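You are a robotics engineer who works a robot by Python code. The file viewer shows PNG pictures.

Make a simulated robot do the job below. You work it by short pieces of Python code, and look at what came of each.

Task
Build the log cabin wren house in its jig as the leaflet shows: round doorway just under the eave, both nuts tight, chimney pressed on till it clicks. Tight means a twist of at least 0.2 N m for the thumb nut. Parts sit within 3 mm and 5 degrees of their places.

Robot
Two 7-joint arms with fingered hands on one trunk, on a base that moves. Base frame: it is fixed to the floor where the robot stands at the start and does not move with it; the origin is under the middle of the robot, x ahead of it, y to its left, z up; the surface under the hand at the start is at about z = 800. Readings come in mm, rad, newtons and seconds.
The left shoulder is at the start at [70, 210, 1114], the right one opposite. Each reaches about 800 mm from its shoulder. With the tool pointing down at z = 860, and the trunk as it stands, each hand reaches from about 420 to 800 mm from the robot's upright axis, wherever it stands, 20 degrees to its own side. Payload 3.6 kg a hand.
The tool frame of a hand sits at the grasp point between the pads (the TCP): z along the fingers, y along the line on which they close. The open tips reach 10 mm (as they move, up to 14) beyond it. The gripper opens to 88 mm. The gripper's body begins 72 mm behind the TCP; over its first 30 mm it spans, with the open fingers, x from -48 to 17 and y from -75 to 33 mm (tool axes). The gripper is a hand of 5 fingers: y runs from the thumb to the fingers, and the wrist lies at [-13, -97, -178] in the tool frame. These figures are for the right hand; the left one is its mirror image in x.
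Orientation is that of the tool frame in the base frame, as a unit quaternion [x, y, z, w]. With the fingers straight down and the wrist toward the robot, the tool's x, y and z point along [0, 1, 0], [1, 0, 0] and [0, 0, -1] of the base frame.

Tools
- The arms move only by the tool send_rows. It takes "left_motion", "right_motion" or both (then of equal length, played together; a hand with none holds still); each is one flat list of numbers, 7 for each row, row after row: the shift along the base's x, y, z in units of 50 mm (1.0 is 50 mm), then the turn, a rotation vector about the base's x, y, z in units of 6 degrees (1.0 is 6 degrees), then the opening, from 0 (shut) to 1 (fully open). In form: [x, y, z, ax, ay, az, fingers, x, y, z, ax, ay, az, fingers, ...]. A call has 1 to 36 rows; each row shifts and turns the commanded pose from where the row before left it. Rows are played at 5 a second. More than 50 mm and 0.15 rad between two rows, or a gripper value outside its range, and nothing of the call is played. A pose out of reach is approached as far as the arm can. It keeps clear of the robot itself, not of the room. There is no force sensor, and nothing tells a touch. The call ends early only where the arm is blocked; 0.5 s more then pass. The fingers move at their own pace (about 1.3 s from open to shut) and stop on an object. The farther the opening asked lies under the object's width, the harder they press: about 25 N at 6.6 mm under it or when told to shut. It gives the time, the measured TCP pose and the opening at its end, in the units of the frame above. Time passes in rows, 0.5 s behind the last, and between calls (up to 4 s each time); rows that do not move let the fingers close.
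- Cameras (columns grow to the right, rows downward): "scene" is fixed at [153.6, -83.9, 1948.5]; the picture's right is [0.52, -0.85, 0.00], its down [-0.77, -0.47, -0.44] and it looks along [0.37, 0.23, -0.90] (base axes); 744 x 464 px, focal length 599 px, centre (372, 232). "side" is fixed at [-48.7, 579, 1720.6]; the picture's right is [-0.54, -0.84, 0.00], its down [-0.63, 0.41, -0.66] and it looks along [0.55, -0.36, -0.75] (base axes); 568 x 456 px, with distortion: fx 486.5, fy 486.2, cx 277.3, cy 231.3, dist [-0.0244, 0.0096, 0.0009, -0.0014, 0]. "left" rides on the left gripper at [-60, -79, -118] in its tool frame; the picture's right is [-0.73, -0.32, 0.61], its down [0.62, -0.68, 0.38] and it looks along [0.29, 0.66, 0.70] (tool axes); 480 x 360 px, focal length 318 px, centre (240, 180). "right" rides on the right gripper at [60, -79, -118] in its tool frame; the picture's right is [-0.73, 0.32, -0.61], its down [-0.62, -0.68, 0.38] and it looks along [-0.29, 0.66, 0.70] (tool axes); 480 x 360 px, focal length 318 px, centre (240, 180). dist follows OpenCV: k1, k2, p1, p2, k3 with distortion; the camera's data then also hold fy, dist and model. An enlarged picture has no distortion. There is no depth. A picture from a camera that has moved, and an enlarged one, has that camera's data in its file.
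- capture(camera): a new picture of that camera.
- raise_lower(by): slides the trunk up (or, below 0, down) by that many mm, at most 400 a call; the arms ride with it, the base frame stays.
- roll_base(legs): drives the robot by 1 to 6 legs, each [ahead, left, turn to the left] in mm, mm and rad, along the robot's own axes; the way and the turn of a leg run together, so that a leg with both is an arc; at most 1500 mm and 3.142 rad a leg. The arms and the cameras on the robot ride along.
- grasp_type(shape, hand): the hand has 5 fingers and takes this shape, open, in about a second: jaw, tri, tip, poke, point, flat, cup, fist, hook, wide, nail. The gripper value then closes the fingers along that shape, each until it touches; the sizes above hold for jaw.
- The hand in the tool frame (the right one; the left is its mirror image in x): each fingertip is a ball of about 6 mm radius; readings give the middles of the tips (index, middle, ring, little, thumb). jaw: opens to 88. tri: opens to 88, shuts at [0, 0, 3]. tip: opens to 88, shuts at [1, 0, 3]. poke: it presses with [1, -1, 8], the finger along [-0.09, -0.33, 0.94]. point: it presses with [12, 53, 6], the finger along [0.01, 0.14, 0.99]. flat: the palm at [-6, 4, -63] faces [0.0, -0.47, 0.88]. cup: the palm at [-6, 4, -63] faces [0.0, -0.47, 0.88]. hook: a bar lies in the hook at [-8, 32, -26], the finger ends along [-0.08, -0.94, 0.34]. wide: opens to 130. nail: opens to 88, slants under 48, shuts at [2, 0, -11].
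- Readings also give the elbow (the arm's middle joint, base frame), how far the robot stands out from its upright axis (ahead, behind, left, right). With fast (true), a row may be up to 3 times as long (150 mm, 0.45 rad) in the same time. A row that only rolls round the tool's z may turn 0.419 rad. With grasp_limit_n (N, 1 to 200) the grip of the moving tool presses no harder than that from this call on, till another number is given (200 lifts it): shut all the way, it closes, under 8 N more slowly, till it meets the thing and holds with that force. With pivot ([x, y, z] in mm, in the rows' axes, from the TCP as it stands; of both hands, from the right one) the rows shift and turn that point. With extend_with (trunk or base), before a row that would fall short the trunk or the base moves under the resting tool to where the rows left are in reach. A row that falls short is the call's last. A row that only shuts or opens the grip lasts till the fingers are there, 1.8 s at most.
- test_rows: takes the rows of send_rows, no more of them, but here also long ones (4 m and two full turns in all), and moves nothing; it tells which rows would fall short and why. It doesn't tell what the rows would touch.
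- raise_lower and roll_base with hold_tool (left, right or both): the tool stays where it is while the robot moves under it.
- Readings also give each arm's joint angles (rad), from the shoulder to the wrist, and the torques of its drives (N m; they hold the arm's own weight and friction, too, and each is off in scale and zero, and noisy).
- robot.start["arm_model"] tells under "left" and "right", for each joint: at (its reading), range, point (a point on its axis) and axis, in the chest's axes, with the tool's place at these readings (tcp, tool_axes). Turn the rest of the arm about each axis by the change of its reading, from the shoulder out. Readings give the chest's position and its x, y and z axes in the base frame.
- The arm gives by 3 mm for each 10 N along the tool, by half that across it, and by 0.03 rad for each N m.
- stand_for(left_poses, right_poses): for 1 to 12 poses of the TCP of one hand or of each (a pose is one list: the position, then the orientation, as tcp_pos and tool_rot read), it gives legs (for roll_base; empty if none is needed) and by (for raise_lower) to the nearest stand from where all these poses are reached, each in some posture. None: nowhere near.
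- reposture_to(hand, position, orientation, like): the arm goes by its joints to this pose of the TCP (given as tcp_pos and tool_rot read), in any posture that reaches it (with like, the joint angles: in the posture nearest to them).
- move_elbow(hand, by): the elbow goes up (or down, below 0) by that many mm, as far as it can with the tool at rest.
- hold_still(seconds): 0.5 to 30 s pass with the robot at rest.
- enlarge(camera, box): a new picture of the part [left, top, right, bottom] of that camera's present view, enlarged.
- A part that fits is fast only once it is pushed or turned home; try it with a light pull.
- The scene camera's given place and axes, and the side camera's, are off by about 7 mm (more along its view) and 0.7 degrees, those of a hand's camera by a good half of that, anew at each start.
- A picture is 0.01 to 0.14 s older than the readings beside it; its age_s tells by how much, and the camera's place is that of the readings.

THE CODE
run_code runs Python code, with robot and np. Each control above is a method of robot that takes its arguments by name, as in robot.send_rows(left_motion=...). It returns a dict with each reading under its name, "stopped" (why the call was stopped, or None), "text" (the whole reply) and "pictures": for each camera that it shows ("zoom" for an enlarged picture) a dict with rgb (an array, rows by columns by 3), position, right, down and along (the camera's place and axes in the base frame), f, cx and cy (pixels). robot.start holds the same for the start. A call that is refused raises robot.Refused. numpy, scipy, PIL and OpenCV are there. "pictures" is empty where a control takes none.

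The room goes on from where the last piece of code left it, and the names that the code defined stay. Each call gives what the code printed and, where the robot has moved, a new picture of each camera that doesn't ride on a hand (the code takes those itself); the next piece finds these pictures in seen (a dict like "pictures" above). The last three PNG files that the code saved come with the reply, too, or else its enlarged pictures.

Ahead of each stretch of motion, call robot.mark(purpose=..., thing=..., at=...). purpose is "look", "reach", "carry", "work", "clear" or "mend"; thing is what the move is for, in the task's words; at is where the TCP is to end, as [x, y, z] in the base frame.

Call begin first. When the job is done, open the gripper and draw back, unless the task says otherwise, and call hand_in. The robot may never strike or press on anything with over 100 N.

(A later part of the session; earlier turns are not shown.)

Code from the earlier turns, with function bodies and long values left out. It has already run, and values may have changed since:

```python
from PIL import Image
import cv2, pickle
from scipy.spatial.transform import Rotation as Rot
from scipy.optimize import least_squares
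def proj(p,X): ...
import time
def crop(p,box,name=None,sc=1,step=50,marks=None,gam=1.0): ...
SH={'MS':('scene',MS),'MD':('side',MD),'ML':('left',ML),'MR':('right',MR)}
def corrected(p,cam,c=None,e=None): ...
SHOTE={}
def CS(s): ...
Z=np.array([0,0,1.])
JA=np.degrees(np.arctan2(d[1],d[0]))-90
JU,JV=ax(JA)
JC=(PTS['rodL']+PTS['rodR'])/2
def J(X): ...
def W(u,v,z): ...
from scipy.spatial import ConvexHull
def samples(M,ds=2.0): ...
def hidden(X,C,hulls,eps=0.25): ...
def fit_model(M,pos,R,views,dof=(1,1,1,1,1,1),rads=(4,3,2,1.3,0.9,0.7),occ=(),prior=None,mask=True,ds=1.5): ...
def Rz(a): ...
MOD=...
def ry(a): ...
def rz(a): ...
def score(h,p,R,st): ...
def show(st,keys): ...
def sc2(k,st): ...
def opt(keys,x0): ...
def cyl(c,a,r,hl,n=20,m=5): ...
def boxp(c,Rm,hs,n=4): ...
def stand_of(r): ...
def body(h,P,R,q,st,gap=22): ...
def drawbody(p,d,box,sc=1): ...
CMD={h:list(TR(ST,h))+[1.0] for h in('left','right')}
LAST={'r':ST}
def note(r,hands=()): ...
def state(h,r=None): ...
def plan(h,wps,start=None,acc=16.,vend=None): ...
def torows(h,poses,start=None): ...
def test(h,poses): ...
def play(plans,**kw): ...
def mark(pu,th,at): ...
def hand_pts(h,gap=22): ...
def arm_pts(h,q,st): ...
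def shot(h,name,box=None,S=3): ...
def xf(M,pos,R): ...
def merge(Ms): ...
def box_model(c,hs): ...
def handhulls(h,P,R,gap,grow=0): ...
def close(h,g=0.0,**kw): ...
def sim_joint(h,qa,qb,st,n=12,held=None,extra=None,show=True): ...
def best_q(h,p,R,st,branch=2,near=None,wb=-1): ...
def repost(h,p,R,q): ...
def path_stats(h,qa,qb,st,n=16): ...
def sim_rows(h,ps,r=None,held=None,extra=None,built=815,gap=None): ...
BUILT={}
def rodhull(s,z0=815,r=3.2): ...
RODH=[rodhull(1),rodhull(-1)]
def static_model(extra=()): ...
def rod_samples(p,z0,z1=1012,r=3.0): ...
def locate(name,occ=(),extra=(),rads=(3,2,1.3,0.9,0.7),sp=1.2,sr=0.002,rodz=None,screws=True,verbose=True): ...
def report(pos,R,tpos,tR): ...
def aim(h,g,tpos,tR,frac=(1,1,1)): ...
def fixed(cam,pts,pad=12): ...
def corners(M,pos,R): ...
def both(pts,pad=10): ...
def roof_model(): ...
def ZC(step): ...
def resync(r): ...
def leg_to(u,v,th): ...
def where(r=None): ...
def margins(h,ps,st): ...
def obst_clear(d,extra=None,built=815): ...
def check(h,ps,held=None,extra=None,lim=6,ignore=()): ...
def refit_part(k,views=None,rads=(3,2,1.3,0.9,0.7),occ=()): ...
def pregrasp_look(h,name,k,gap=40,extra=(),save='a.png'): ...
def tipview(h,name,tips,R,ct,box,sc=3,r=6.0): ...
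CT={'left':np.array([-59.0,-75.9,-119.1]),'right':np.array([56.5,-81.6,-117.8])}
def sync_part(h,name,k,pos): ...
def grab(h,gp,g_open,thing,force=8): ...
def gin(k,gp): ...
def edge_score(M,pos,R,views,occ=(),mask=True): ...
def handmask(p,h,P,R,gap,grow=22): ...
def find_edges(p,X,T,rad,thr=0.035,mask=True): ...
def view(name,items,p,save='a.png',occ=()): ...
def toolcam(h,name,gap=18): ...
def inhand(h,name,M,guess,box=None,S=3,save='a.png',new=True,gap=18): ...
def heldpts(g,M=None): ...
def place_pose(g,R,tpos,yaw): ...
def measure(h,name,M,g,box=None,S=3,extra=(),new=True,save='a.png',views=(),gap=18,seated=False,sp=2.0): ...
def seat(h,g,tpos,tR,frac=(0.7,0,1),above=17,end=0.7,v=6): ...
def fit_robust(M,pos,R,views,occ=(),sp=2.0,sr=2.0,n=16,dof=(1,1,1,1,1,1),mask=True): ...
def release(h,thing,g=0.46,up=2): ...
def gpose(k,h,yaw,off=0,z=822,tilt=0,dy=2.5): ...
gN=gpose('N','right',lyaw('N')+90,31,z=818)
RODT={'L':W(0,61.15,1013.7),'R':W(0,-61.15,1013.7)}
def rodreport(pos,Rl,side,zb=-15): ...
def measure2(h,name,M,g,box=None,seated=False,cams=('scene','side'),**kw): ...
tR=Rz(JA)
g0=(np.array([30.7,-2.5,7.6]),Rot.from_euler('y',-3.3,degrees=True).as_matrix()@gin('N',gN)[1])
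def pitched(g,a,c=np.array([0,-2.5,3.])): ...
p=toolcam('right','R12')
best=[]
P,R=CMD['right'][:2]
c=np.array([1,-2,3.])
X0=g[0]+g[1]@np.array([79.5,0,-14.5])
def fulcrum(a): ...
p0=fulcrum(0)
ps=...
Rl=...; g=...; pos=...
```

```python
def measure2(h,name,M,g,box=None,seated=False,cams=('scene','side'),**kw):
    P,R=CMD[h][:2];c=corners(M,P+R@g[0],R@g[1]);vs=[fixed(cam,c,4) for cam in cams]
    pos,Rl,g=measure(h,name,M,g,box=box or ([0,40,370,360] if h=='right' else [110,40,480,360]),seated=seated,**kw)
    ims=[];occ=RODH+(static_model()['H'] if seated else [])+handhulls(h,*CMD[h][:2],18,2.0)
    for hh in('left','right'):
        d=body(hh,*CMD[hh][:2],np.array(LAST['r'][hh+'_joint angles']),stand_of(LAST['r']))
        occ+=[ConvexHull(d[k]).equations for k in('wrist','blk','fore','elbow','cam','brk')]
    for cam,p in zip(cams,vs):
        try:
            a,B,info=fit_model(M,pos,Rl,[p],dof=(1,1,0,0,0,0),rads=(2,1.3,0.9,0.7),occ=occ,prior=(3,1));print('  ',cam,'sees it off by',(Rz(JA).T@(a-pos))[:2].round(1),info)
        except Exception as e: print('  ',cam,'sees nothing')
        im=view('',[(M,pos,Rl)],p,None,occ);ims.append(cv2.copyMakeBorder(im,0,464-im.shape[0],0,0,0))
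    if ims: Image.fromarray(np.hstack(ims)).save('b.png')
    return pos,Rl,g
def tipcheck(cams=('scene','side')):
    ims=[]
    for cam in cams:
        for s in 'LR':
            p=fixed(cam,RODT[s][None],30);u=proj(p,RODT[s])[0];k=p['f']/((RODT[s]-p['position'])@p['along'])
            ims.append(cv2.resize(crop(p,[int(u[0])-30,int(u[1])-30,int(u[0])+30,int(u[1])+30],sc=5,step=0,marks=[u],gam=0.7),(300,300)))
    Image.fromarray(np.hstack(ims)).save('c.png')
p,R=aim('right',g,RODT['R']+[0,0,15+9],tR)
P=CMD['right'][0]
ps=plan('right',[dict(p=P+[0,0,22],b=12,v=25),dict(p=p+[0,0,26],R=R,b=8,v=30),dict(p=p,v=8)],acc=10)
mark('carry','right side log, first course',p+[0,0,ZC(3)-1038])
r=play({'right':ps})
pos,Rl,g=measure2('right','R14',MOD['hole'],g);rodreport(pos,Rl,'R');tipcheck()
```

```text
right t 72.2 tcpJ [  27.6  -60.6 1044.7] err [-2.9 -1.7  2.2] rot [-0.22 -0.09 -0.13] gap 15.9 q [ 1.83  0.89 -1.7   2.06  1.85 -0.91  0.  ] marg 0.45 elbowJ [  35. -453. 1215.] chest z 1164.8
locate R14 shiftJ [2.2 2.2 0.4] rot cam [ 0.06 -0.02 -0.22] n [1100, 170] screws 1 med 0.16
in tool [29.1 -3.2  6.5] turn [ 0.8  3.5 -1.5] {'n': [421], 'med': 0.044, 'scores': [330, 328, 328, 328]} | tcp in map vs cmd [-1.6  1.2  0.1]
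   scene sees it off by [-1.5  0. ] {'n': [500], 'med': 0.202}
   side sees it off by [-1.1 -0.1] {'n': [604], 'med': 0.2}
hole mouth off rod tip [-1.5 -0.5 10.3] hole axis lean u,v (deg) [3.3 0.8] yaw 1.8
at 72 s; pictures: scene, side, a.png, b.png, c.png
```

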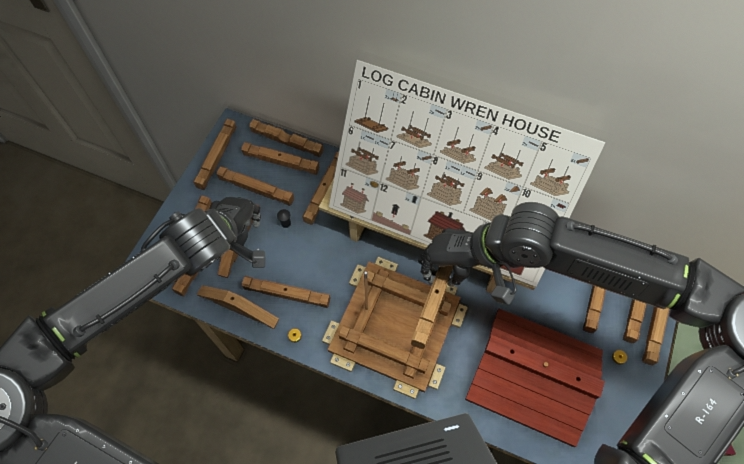

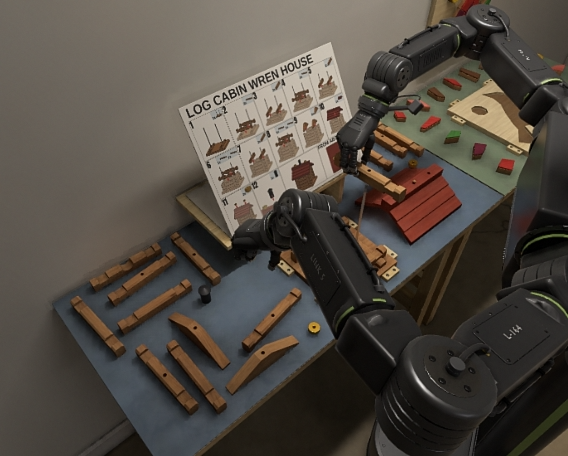

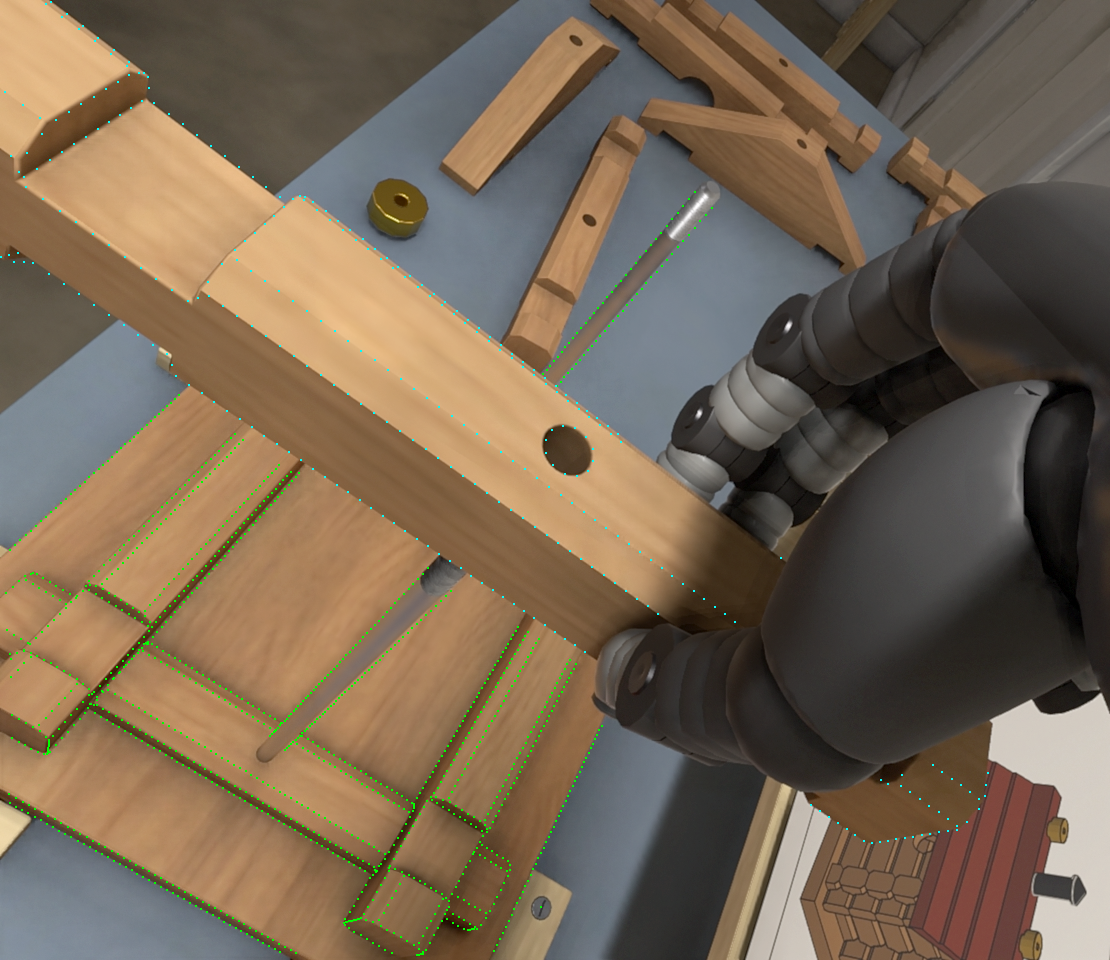

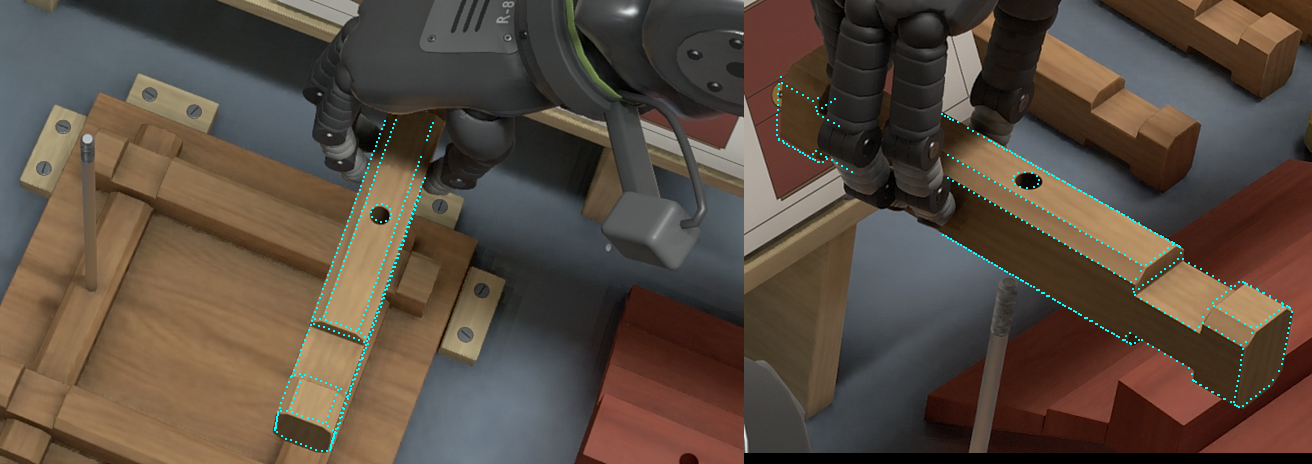

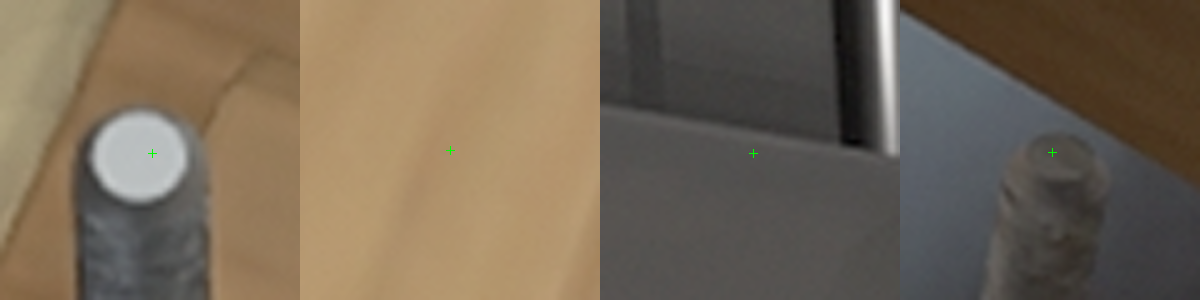

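```python
JG=np.zeros(3)   # plate's shift in its jig: u, v, yaw(deg)
def jigT(jg=None):
    jg=JG if jg is None else jg;R=Rz(jg[2]);return R,JC+jg[0]*JU+jg[1]*JV-R@JC
def WJ(u,v,z): R,t=jigT();return R@W(u,v,z)+t
def robot_occ():
    occ=[]
    for hh in('left','right'):
        d=body(hh,*CMD[hh][:2],np.array(LAST['r'][hh+'_joint angles']),stand_of(LAST['r']))
        for k in('wrist','blk','fore','elbow','cam','brk'):
            e=ConvexHull(d[k]).equations;e[:,3]-=3;occ.append(e)
        occ+=handhulls(hh,*CMD[hh][:2],18,2.5)
    return occ
def joint(h,name,M,pos,Rl,vs,rads=(2,1.3,0.9,0.7),free_jig=True,held=True):
    cam,raw=SH[name];lite={k:v for k,v in raw.items() if k not in('rgb','lg','wm','ex')}
    e=SHOTE[name].copy();jg=JG.copy();S=static_model();XS,TS=samples(S,4.0);XL,TL=samples(M,2.0);ro=robot_occ()
    rodz=max([830]+[max(v[:,2].max() for v in xf(*b)['V']) for b in BUILT.values()])+3
    for rad in rads:
        Rj,tj=jigT(jg);LH=[x-[0,0,0,0.8] for x in xf(M,pos,Rl)['H']];SHh=xf(S,tj,Rj)['H'];D=[]
        for i,p in enumerate([corrected(raw,cam,e=e)]+list(vs)):
            oc=[] if i==0 else ro;Hh,Ww=p['rgb'].shape[:2]
            def inview(X):
                uv=proj(p,X);return((X-p['position'])@p['along']>40)&(uv[:,0]>0)&(uv[:,0]<Ww)&(uv[:,1]>0)&(uv[:,1]<Hh)
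            X=pos+XL@Rl.T;m=inview(X)&~hidden(XL,Rl.T@(p['position']-pos),M['H'])&~hidden(X,p['position'],oc+RODH+SHh)
            if m.sum()>3:
                q,n,ok,w,sc=find_edges(p,X[m],TL[m]@Rl.T,rad);D.append((i,'log',XL[m][ok],q[ok],n[ok],w[ok]/sc))
            X=XS@Rj.T+tj;m=inview(X);m[m]=~hidden(X[m],p['position'],SHh+oc+RODH+LH)
            if m.sum()>3:
                q,n,ok,w,sc=find_edges(p,X[m],TS[m]@Rj.T,rad);D.append((i,'jig',XS[m][ok],q[ok],n[ok],0.6*w[ok]/sc))
            Xr=rod_samples(p,rodz);X=Xr@Rj.T+tj;m=inview(X);m[m]=~hidden(X[m],p['position'],SHh+oc+LH)
            if m.sum()>3:
                q,n,ok,w,sc=find_edges(p,X[m],np.tile(Z,(m.sum(),1)),rad,mask=False);D.append((i,'rod',Xr[m][ok],q[ok],n[ok],1.5*w[ok]/sc))
        def un(x): return x[:6]*[1,1,1,.005,.005,.005],pos+x[6:9],Rot.from_rotvec(x[9:12]/100).as_matrix()@Rl,(x[12:15] if free_jig else jg)
        def res(x):
            ee,a,B,j=un(x);ps_=[corrected(lite,cam,e=ee)]+list(vs);Rj,tj=jigT(j);r=[]
            for i,k,X,q,n,w in D: r.append(w*((proj(ps_[i],a+X@B.T if k=='log' else X@Rj.T+tj)-q)*n).sum(1))
            return np.concatenate(r+[0.3*ee/np.array([4]*3+[0.004]*3),0.4*(x[12:15]-JG)/[0.3,0.3,0.15]])
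        def loss(z):
            o=np.array([np.log1p(z),1/(1+z),-1/(1+z)**2]);o[0,-9:]=z[-9:];o[1,-9:]=1;o[2,-9:]=0;return o
        s=least_squares(res,np.concatenate([e/[1,1,1,.005,.005,.005],np.zeros(6),jg]),loss=loss,f_scale=max(0.2,rad*0.25),max_nfev=25)
        e,pos,Rl,jg=un(s.x)
    o=0;txt=[]
    for i,k,X,q,n,w in D: txt.append('%d%s:%d/%.2f'%(i,k,len(X),np.median(np.abs(s.fun[o:o+len(X)])) if len(X) else 0));o+=len(X)
    print('  joint: plate',jg.round(2),'cam rot',np.degrees(e[3:]).round(2),' '.join(txt))
    return e,pos,Rl,jg
def measure3(h,name,M,g,box=None,seated=False,cams=('scene','side'),**kw):
    global RODT
    P,R=CMD[h][:2];c=corners(M,P+R@g[0],R@g[1]);vs=[fixed(cam,c,5) for cam in cams]
    pos,Rl,g=measure(h,name,M,g,box=box or ([0,40,370,360] if h=='right' else [110,40,480,360]),seated=seated,save=None,**kw)
    e,pos2,Rl2,jg=joint(h,name,M,pos,Rl,vs)
    print('  joint moves log by',(Rz(JA).T@(pos2-pos)).round(1))
    pos,Rl=pos2,Rl2;SHOTE[name]=e;JG[:]=jg;p=CS(name);CMD[h][0]=p['position']-R@CT[h];g=(R.T@(pos-CMD[h][0]),R.T@Rl)
    RODT={'L':WJ(0,61.15,1013.7),'R':WJ(0,-61.15,1013.7)}
    Rj,tj=jigT();S=xf(static_model(),tj,Rj);occ=RODH+S['H'];ro=robot_occ();ims=[]
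    for i,q in enumerate([p]+vs):
        Xr=rod_samples(q,900)@Rj.T+tj;Xr=Xr[(Xr-q['position'])@q['along']>40];q['dbg']=Xr[~hidden(Xr,q['position'],xf(M,pos,Rl)['H']+S['H']+(ro if i else []))]
        im=view('',[(M,pos,Rl)],q,None,occ+(ro if i else []))
        if i==0: Image.fromarray(im).save('a.png')
        else: ims.append(cv2.copyMakeBorder(im,0,464-im.shape[0],0,0,0))
    if ims: Image.fromarray(np.hstack(ims)).save('b.png')
    return pos,Rl,g
t=time.time();pos,Rl,g=measure3('right','R14',MOD['hole'],g,new=False);rodreport(pos,Rl,'R');print(time.time()-t);tipcheck()
```

```text
locate R14 shiftJ [2.2 2.2 0.4] rot cam [ 0.06 -0.02 -0.22] n [1100, 170] screws 1 med 0.16
in tool [29.1 -3.2  6.5] turn [-0.   0.1  0.2] {'n': [421], 'med': 0.044, 'scores': [330, 329, 328, 328]} | tcp in map vs cmd [0. 0. 0.]
  joint: plate [-0.63  0.56 -0.18] cam rot [ 0.03  0.19 -0.09] 0log:309/0.04 0jig:548/0.10 0rod:171/0.33 1log:369/0.14 1jig:667/0.13 1rod:110/0.31 2log:447/0.08 2rod:45/0.18
  joint moves log by [-1.2 -0.   0.3]
hole mouth off rod tip [-1.9 -1.  10.6] hole axis lean u,v (deg) [3.1 0.5] yaw 1.5
15.08995532989502
at 72 s; pictures: a.png, b.png, c.png
```

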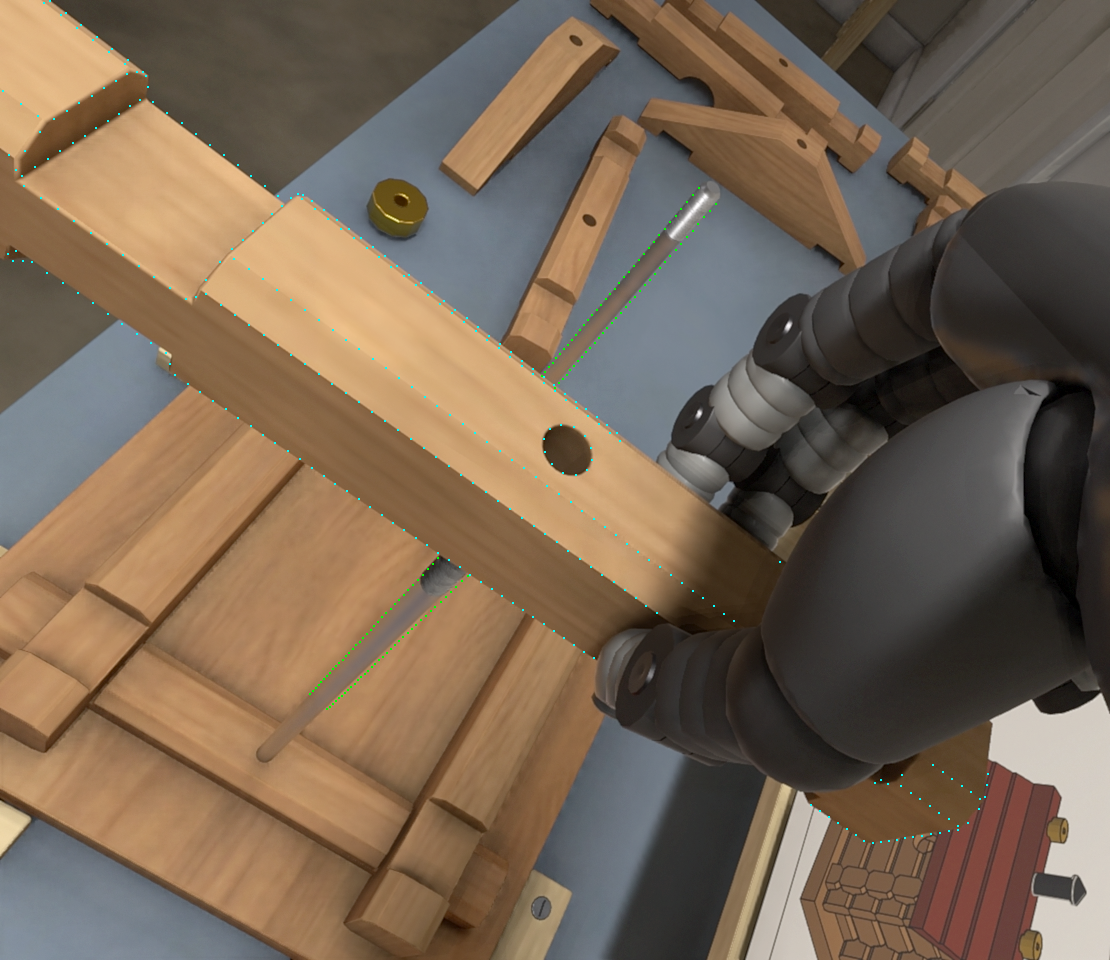

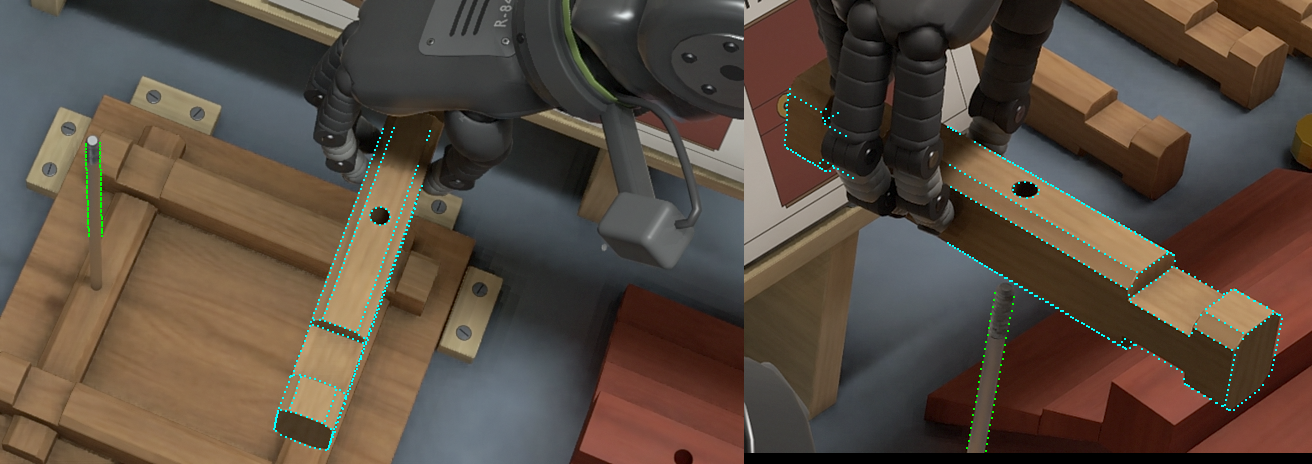

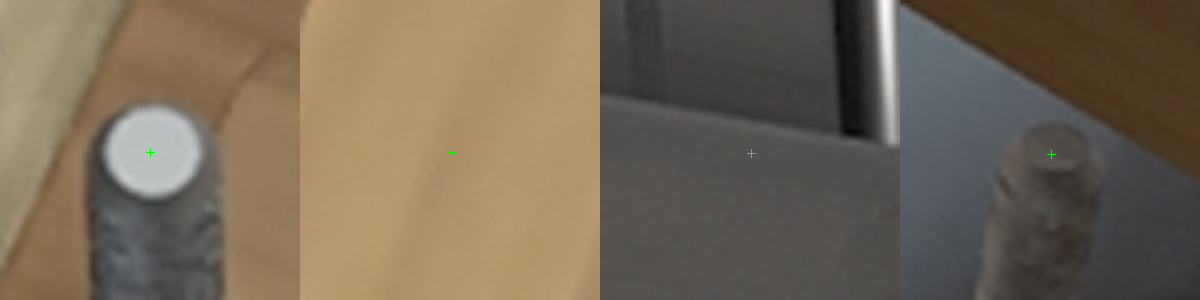

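```python
_rs=rod_samples if '_rs' not in globals() else _rs
def rod_samples(p,z0,z1=1012,r=2.8): return _rs(p,z0,z1,r)
def torod(h,g,side,dz,frac=(1,1,1),zb=15,v=4):
    P,R=CMD[h][:2];tR=Rz(JA+JG[2]);p,R2=aim(h,g,np.zeros(3),tR,frac)
    a=(R2@g[1])[:,2];p=p+RODT[side]+[0,0,dz]+zb*a
    return p,R2
p,R=torod('right',g,'R',5.5)
r=play({'right':plan('right',[dict(p=p,R=R,v=4)],acc=6)})
pos,Rl,g=measure3('right','R15',MOD['hole'],g);rodreport(pos,Rl,'R')
```

```text
right t 73.8 tcpJ [  28.8  -60.2 1039.1] err [ 0.3 -2.3  0.1] rot [0.02 0.3  0.1 ] gap 18.1 q [ 1.84  0.9  -1.72  2.1   1.76 -0.88  0.07] marg 0.41 elbowJ [  33. -458. 1216.] chest z 1164.8
locate R15 shiftJ [3.1 3.2 0.1] rot cam [ 0.14 -0.18 -0.12] n [1045, 169] screws 1 med 0.15
in tool [29.5 -1.5  7.2] turn [ 0.3 -2.1  3. ] {'n': [442], 'med': 0.044, 'scores': [352, 352, 352, 352]} | tcp in map vs cmd [ 2.6  0.1 -1.3]
  joint: plate [-0.65  0.51 -0.24] cam rot [ 0.07 -0.11  0.06] 0log:326/0.04 0jig:522/0.11 0rod:171/0.11 1log:357/0.10 1jig:703/0.13 1rod:122/0.15 2log:376/0.09 2rod:45/0.06
  joint moves log by [-1.1  0.2  1.2]
hole mouth off rod tip [1.1 1.7 4.3] hole axis lean u,v (deg) [-2.1  0.6] yaw -3.2
at 74 s; pictures: scene, side, a.png, b.png
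```

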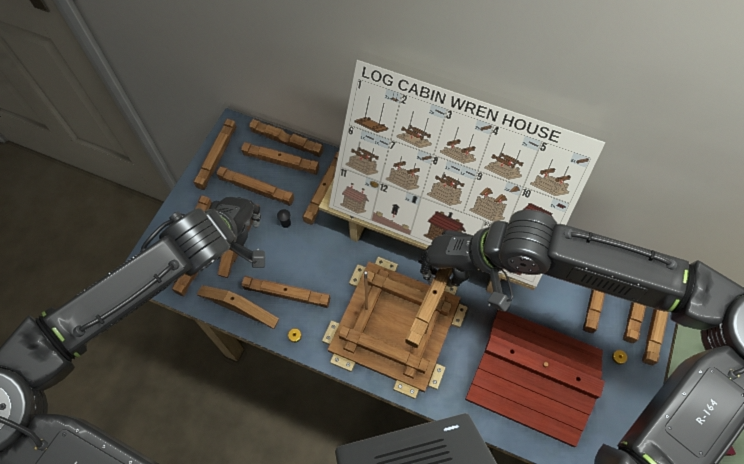

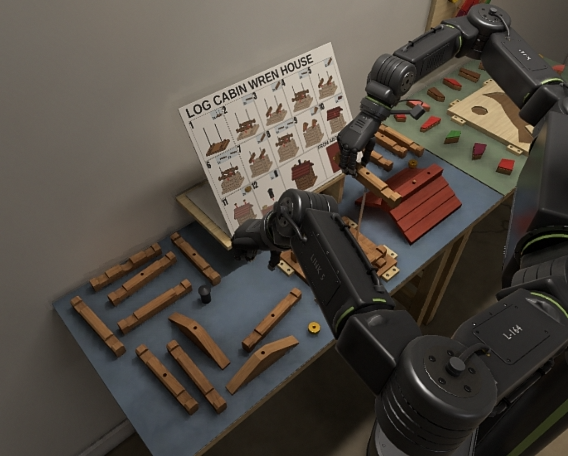

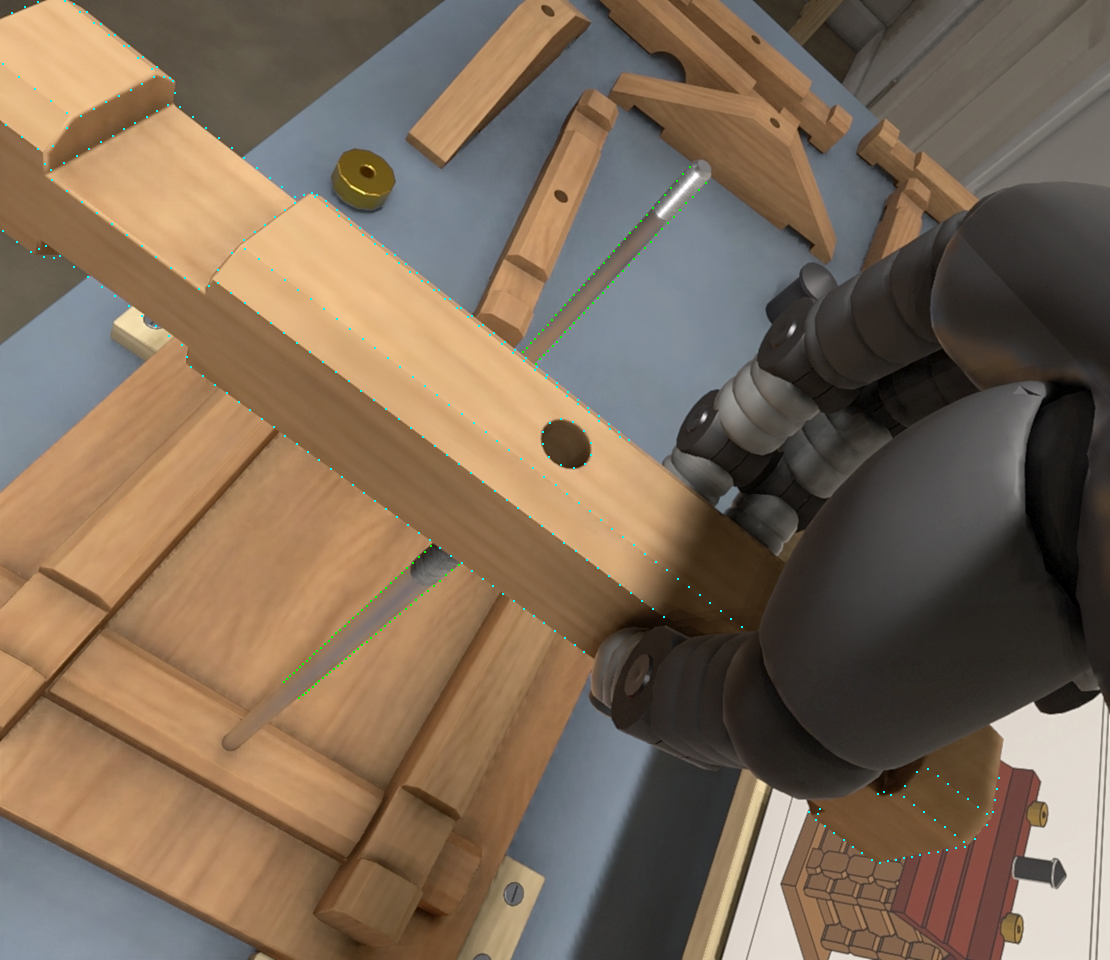

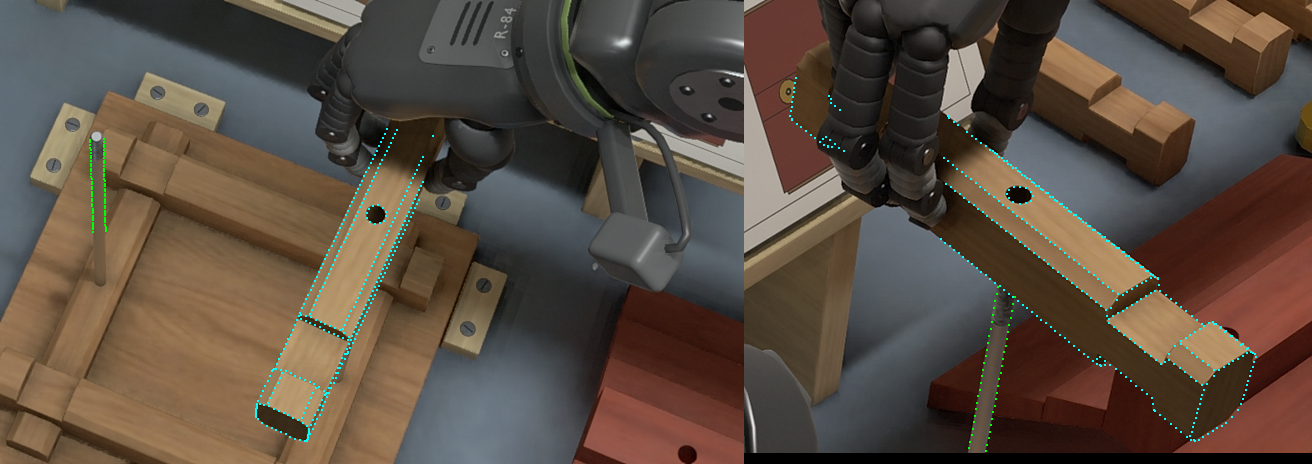

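```python
P,R=CMD['right'][:2];p=P-0.7*JU-1.4*JV-[0,0,3.2]
r=play({'right':plan('right',[dict(p=p,v=2)],acc=4)})
pos,Rl,g=measure3('right','R16',MOD['hole'],g);rodreport(pos,Rl,'R')
```

```text
right t 74.6 tcpJ [  29.5  -61.7 1036.8] err [ 0.2 -2.7  1.2] rot [0.14 0.41 0.1 ] gap 16.7 q [ 1.84  0.91 -1.72  2.11  1.75 -0.88  0.07] marg 0.41 elbowJ [  34. -458. 1217.] chest z 1164.8
locate R16 shiftJ [ 3.1  3.6 -0.1] rot cam [ 0.13 -0.04 -0.14] n [1030, 167] screws 1 med 0.15
in tool [29.6 -2.2  6.6] turn [ 0.3  2.  -1.9] {'n': [430], 'med': 0.04, 'scores': [340, 340, 340, 340]} | tcp in map vs cmd [ 1.4 -0.1  0.3]
  joint: plate [-0.69  0.48 -0.2 ] cam rot [ 0.12  0.18 -0.01] 0log:318/0.06 0jig:514/0.11 0rod:169/0.12 1log:366/0.11 1jig:692/0.13 1rod:110/0.18 2log:393/0.09 2rod:55/0.06
  joint moves log by [-1.3 -0.1  0.1]
hole mouth off rod tip [ 0.5 -0.4  2.2] hole axis lean u,v (deg) [-0.6  0.7] yaw -1.5
at 75 s; pictures: scene, side, a.png, b.png
```

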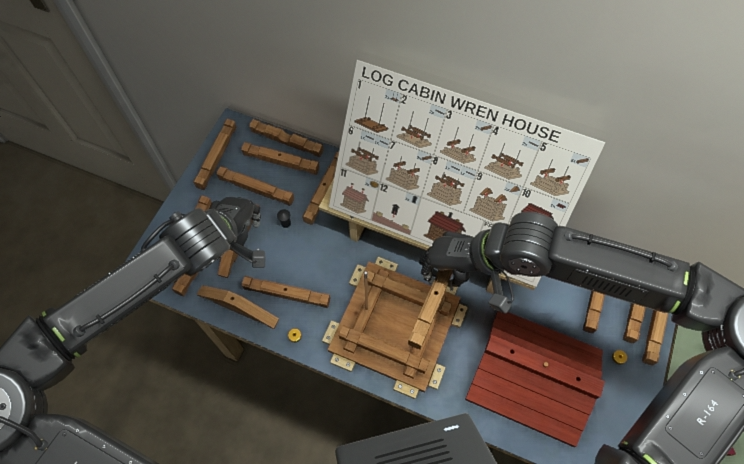

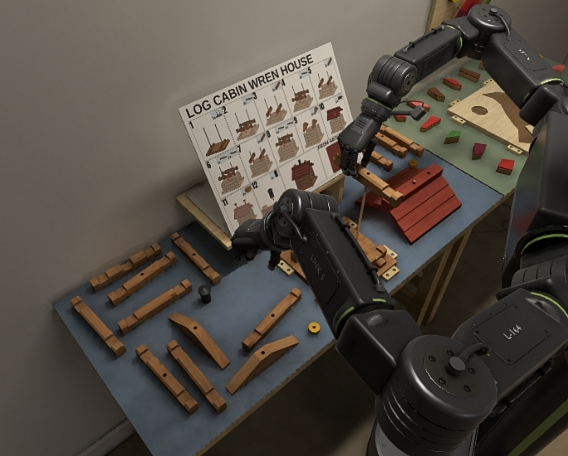

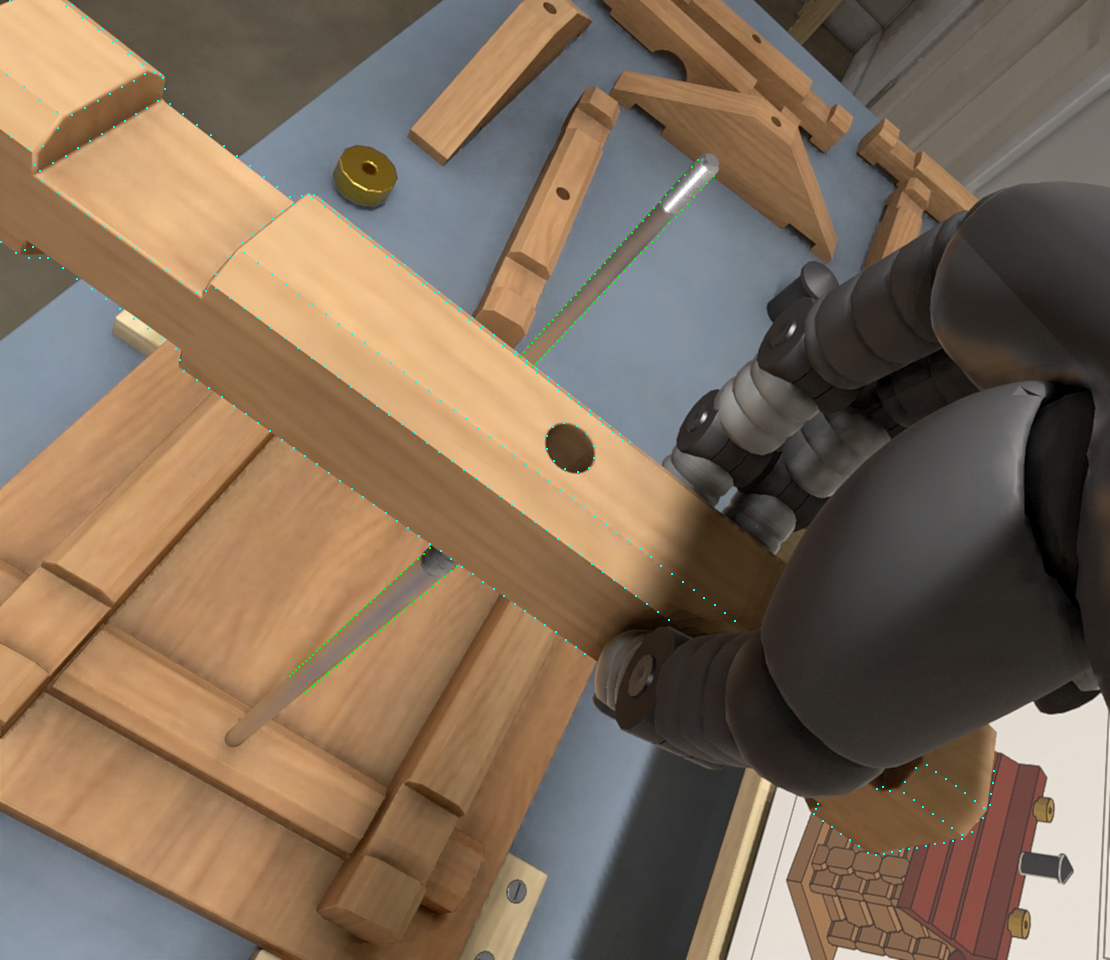

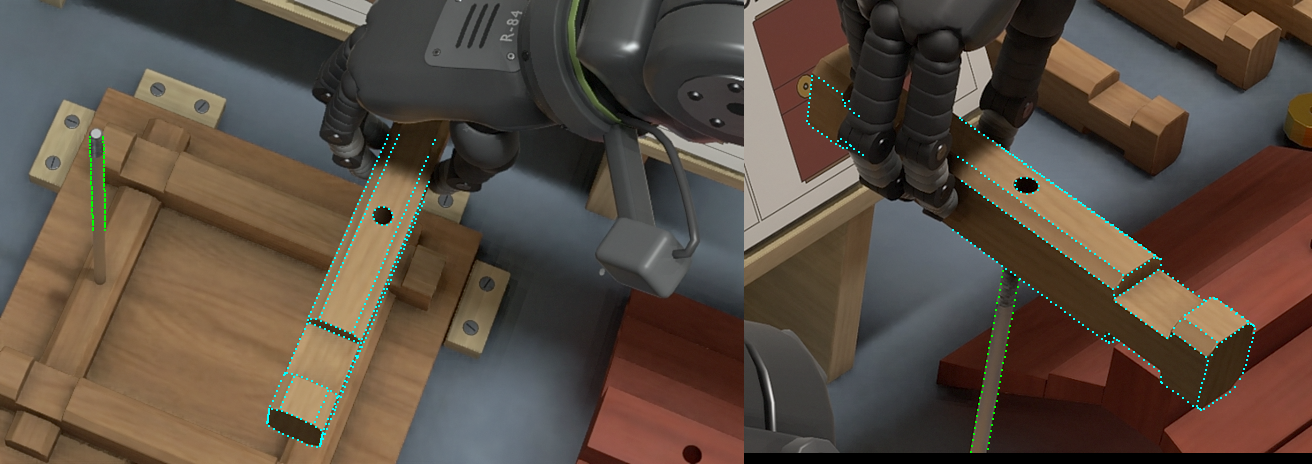

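```python
P,R=CMD['right'][:2];p=P-0.4*JU+0.3*JV-[0,0,6.5]
r=play({'right':plan('right',[dict(p=p,v=3)],acc=4)})
pos,Rl,g=measure3('right','R17',MOD['hole'],g,cams=('side',));rodreport(pos,Rl,'R')
```

```text
right t 75.8 tcpJ [  28.6  -62.7 1029. ] err [-0.3 -3.5 -0.3] rot [0.14 0.41 0.21] gap 16.6 q [ 1.82  0.91 -1.73  2.11  1.73 -0.86  0.08] marg 0.40 elbowJ [  35. -457. 1216.] chest z 1164.8
locate R17 shiftJ [ 2.8  3.  -0. ] rot cam [ 0.09 -0.04 -0.19] n [1024, 167] screws 1 med 0.15
in tool [29.4 -2.2  6.5] turn [ 0.   0.9 -0.5] {'n': [431], 'med': 0.037, 'scores': [340, 340, 340, 340]} | tcp in map vs cmd [ 1.2 -0.2 -1.1]
  joint: plate [-0.61  0.33 -0.23] cam rot [0.14 0.21 0.01] 0log:322/0.05 0jig:510/0.12 0rod:169/0.11 1log:389/0.08 1rod:51/0.03
  joint moves log by [-1.2 -0.6  0.5]
hole mouth off rod tip [-0.  -1.1 -5.1] hole axis lean u,v (deg) [-0.   0.6] yaw -1.2
at 76 s; pictures: scene, side, a.png, b.png
```

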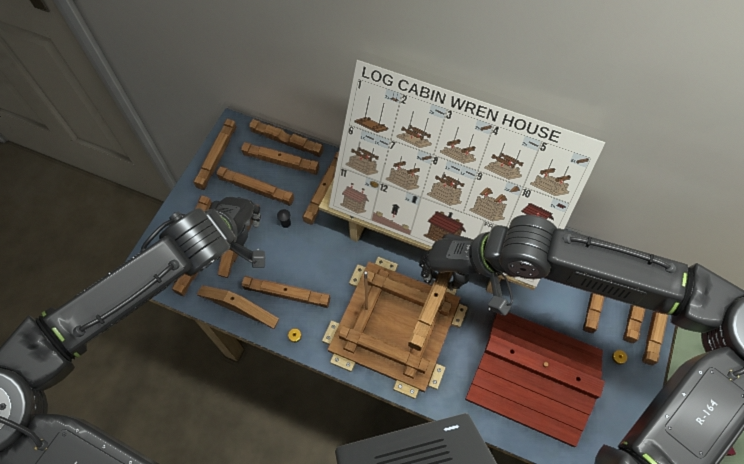

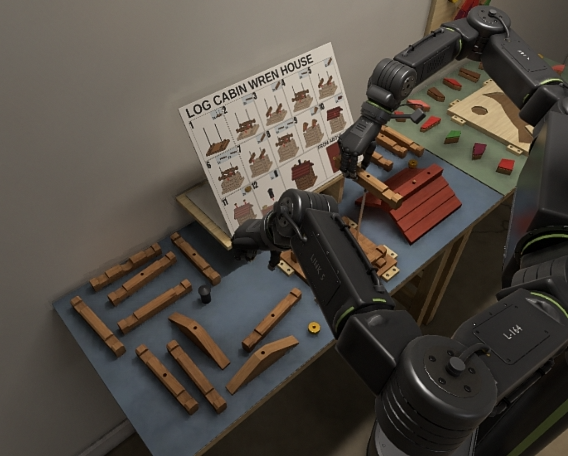

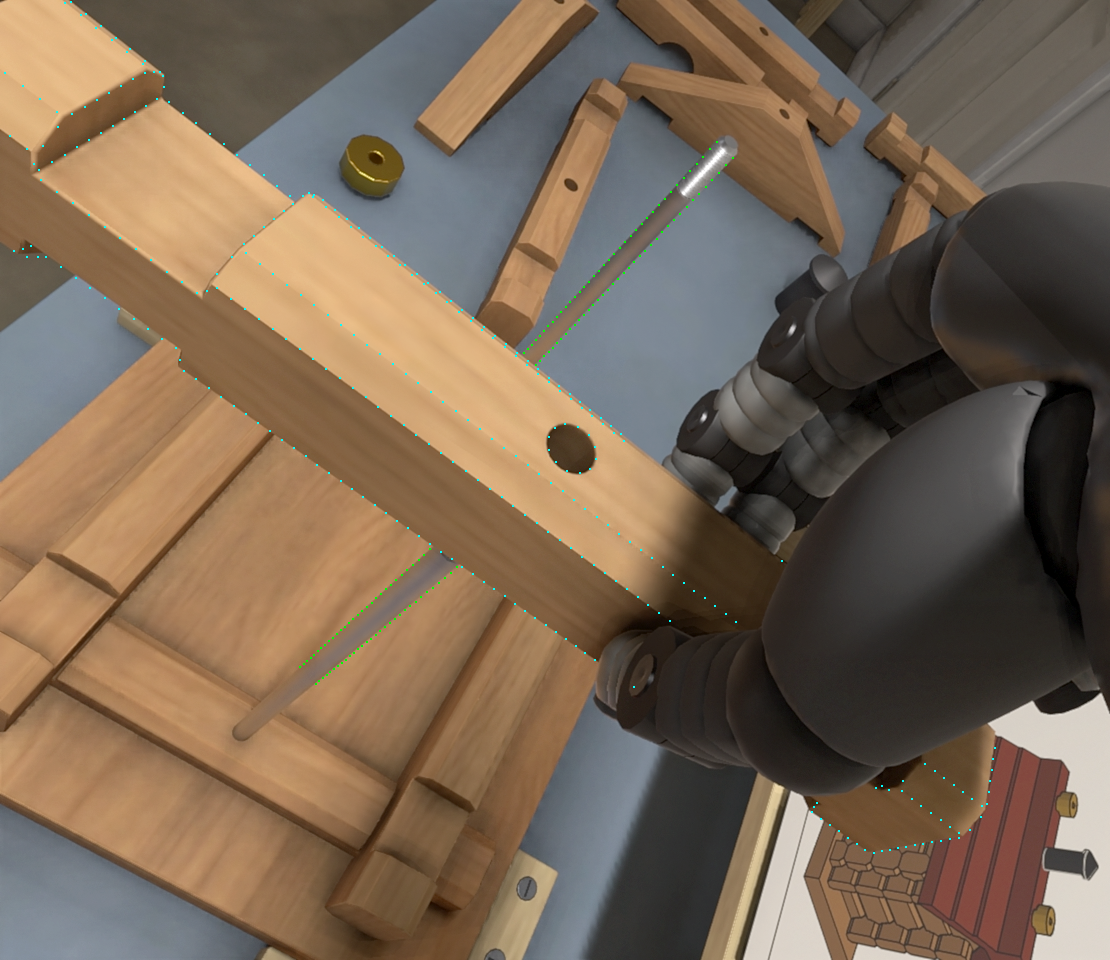

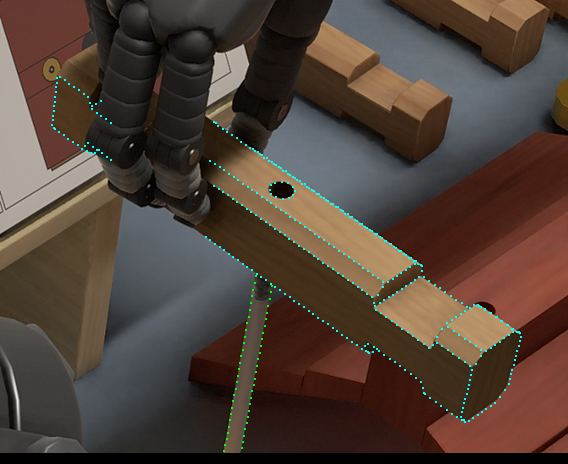

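```python
p,R=torod('right',g,'R',-70,frac=(0,0,1))
ps=plan('right',[dict(p=CMD['right'][0]+0.6*JV-[0,0,12],v=10),dict(p=p,R=R,v=20)],acc=8)
if check('right',ps,ignore=('rodR',)):
    r=play({'right':ps})
    pos,Rl,g=measure3('right','R18',MOD['hole'],g,cams=('scene',));rodreport(pos,Rl,'R')
```

```text
6 rows; every row is in reach ; near {'rodR': (14, 'palm')} margin 0.4
right t 77.3 tcpJ [ 28.3 -60.4 966.5] err [-0.5 -1.5  3. ] rot [ 0.02  0.18 -0.41] gap 17.5 q [ 1.7   0.9  -1.81  2.11  1.57 -0.74  0.09] marg 0.40 elbowJ [  38. -448. 1190.] chest z 1167.0
locate R18 shiftJ [3.5 2.3 0.2] rot cam [ 0.09  0.12 -0.2 ] n [1106, 176] screws 2 med 0.13
in tool [29.2 -2.6  7.1] turn [-0.6 -0.8  0. ] {'n': [419], 'med': 0.046, 'scores': [307, 306, 306, 306]} | tcp in map vs cmd [1.  1.2 1. ]
  joint: plate [-0.66  0.53 -0.21] cam rot [ 0.06  0.31 -0.07] 0log:306/0.08 0jig:546/0.09 0rod:180/0.09 1log:357/0.12 1jig:729/0.13 1rod:134/0.16
  joint moves log by [-1.1  0.4 -0.4]
hole mouth off rod tip [  0.7   1.1 -70.1] hole axis lean u,v (deg) [-1.4 -0.6] yaw -0.5
at 77 s; pictures: scene, side, a.png, b.png
```

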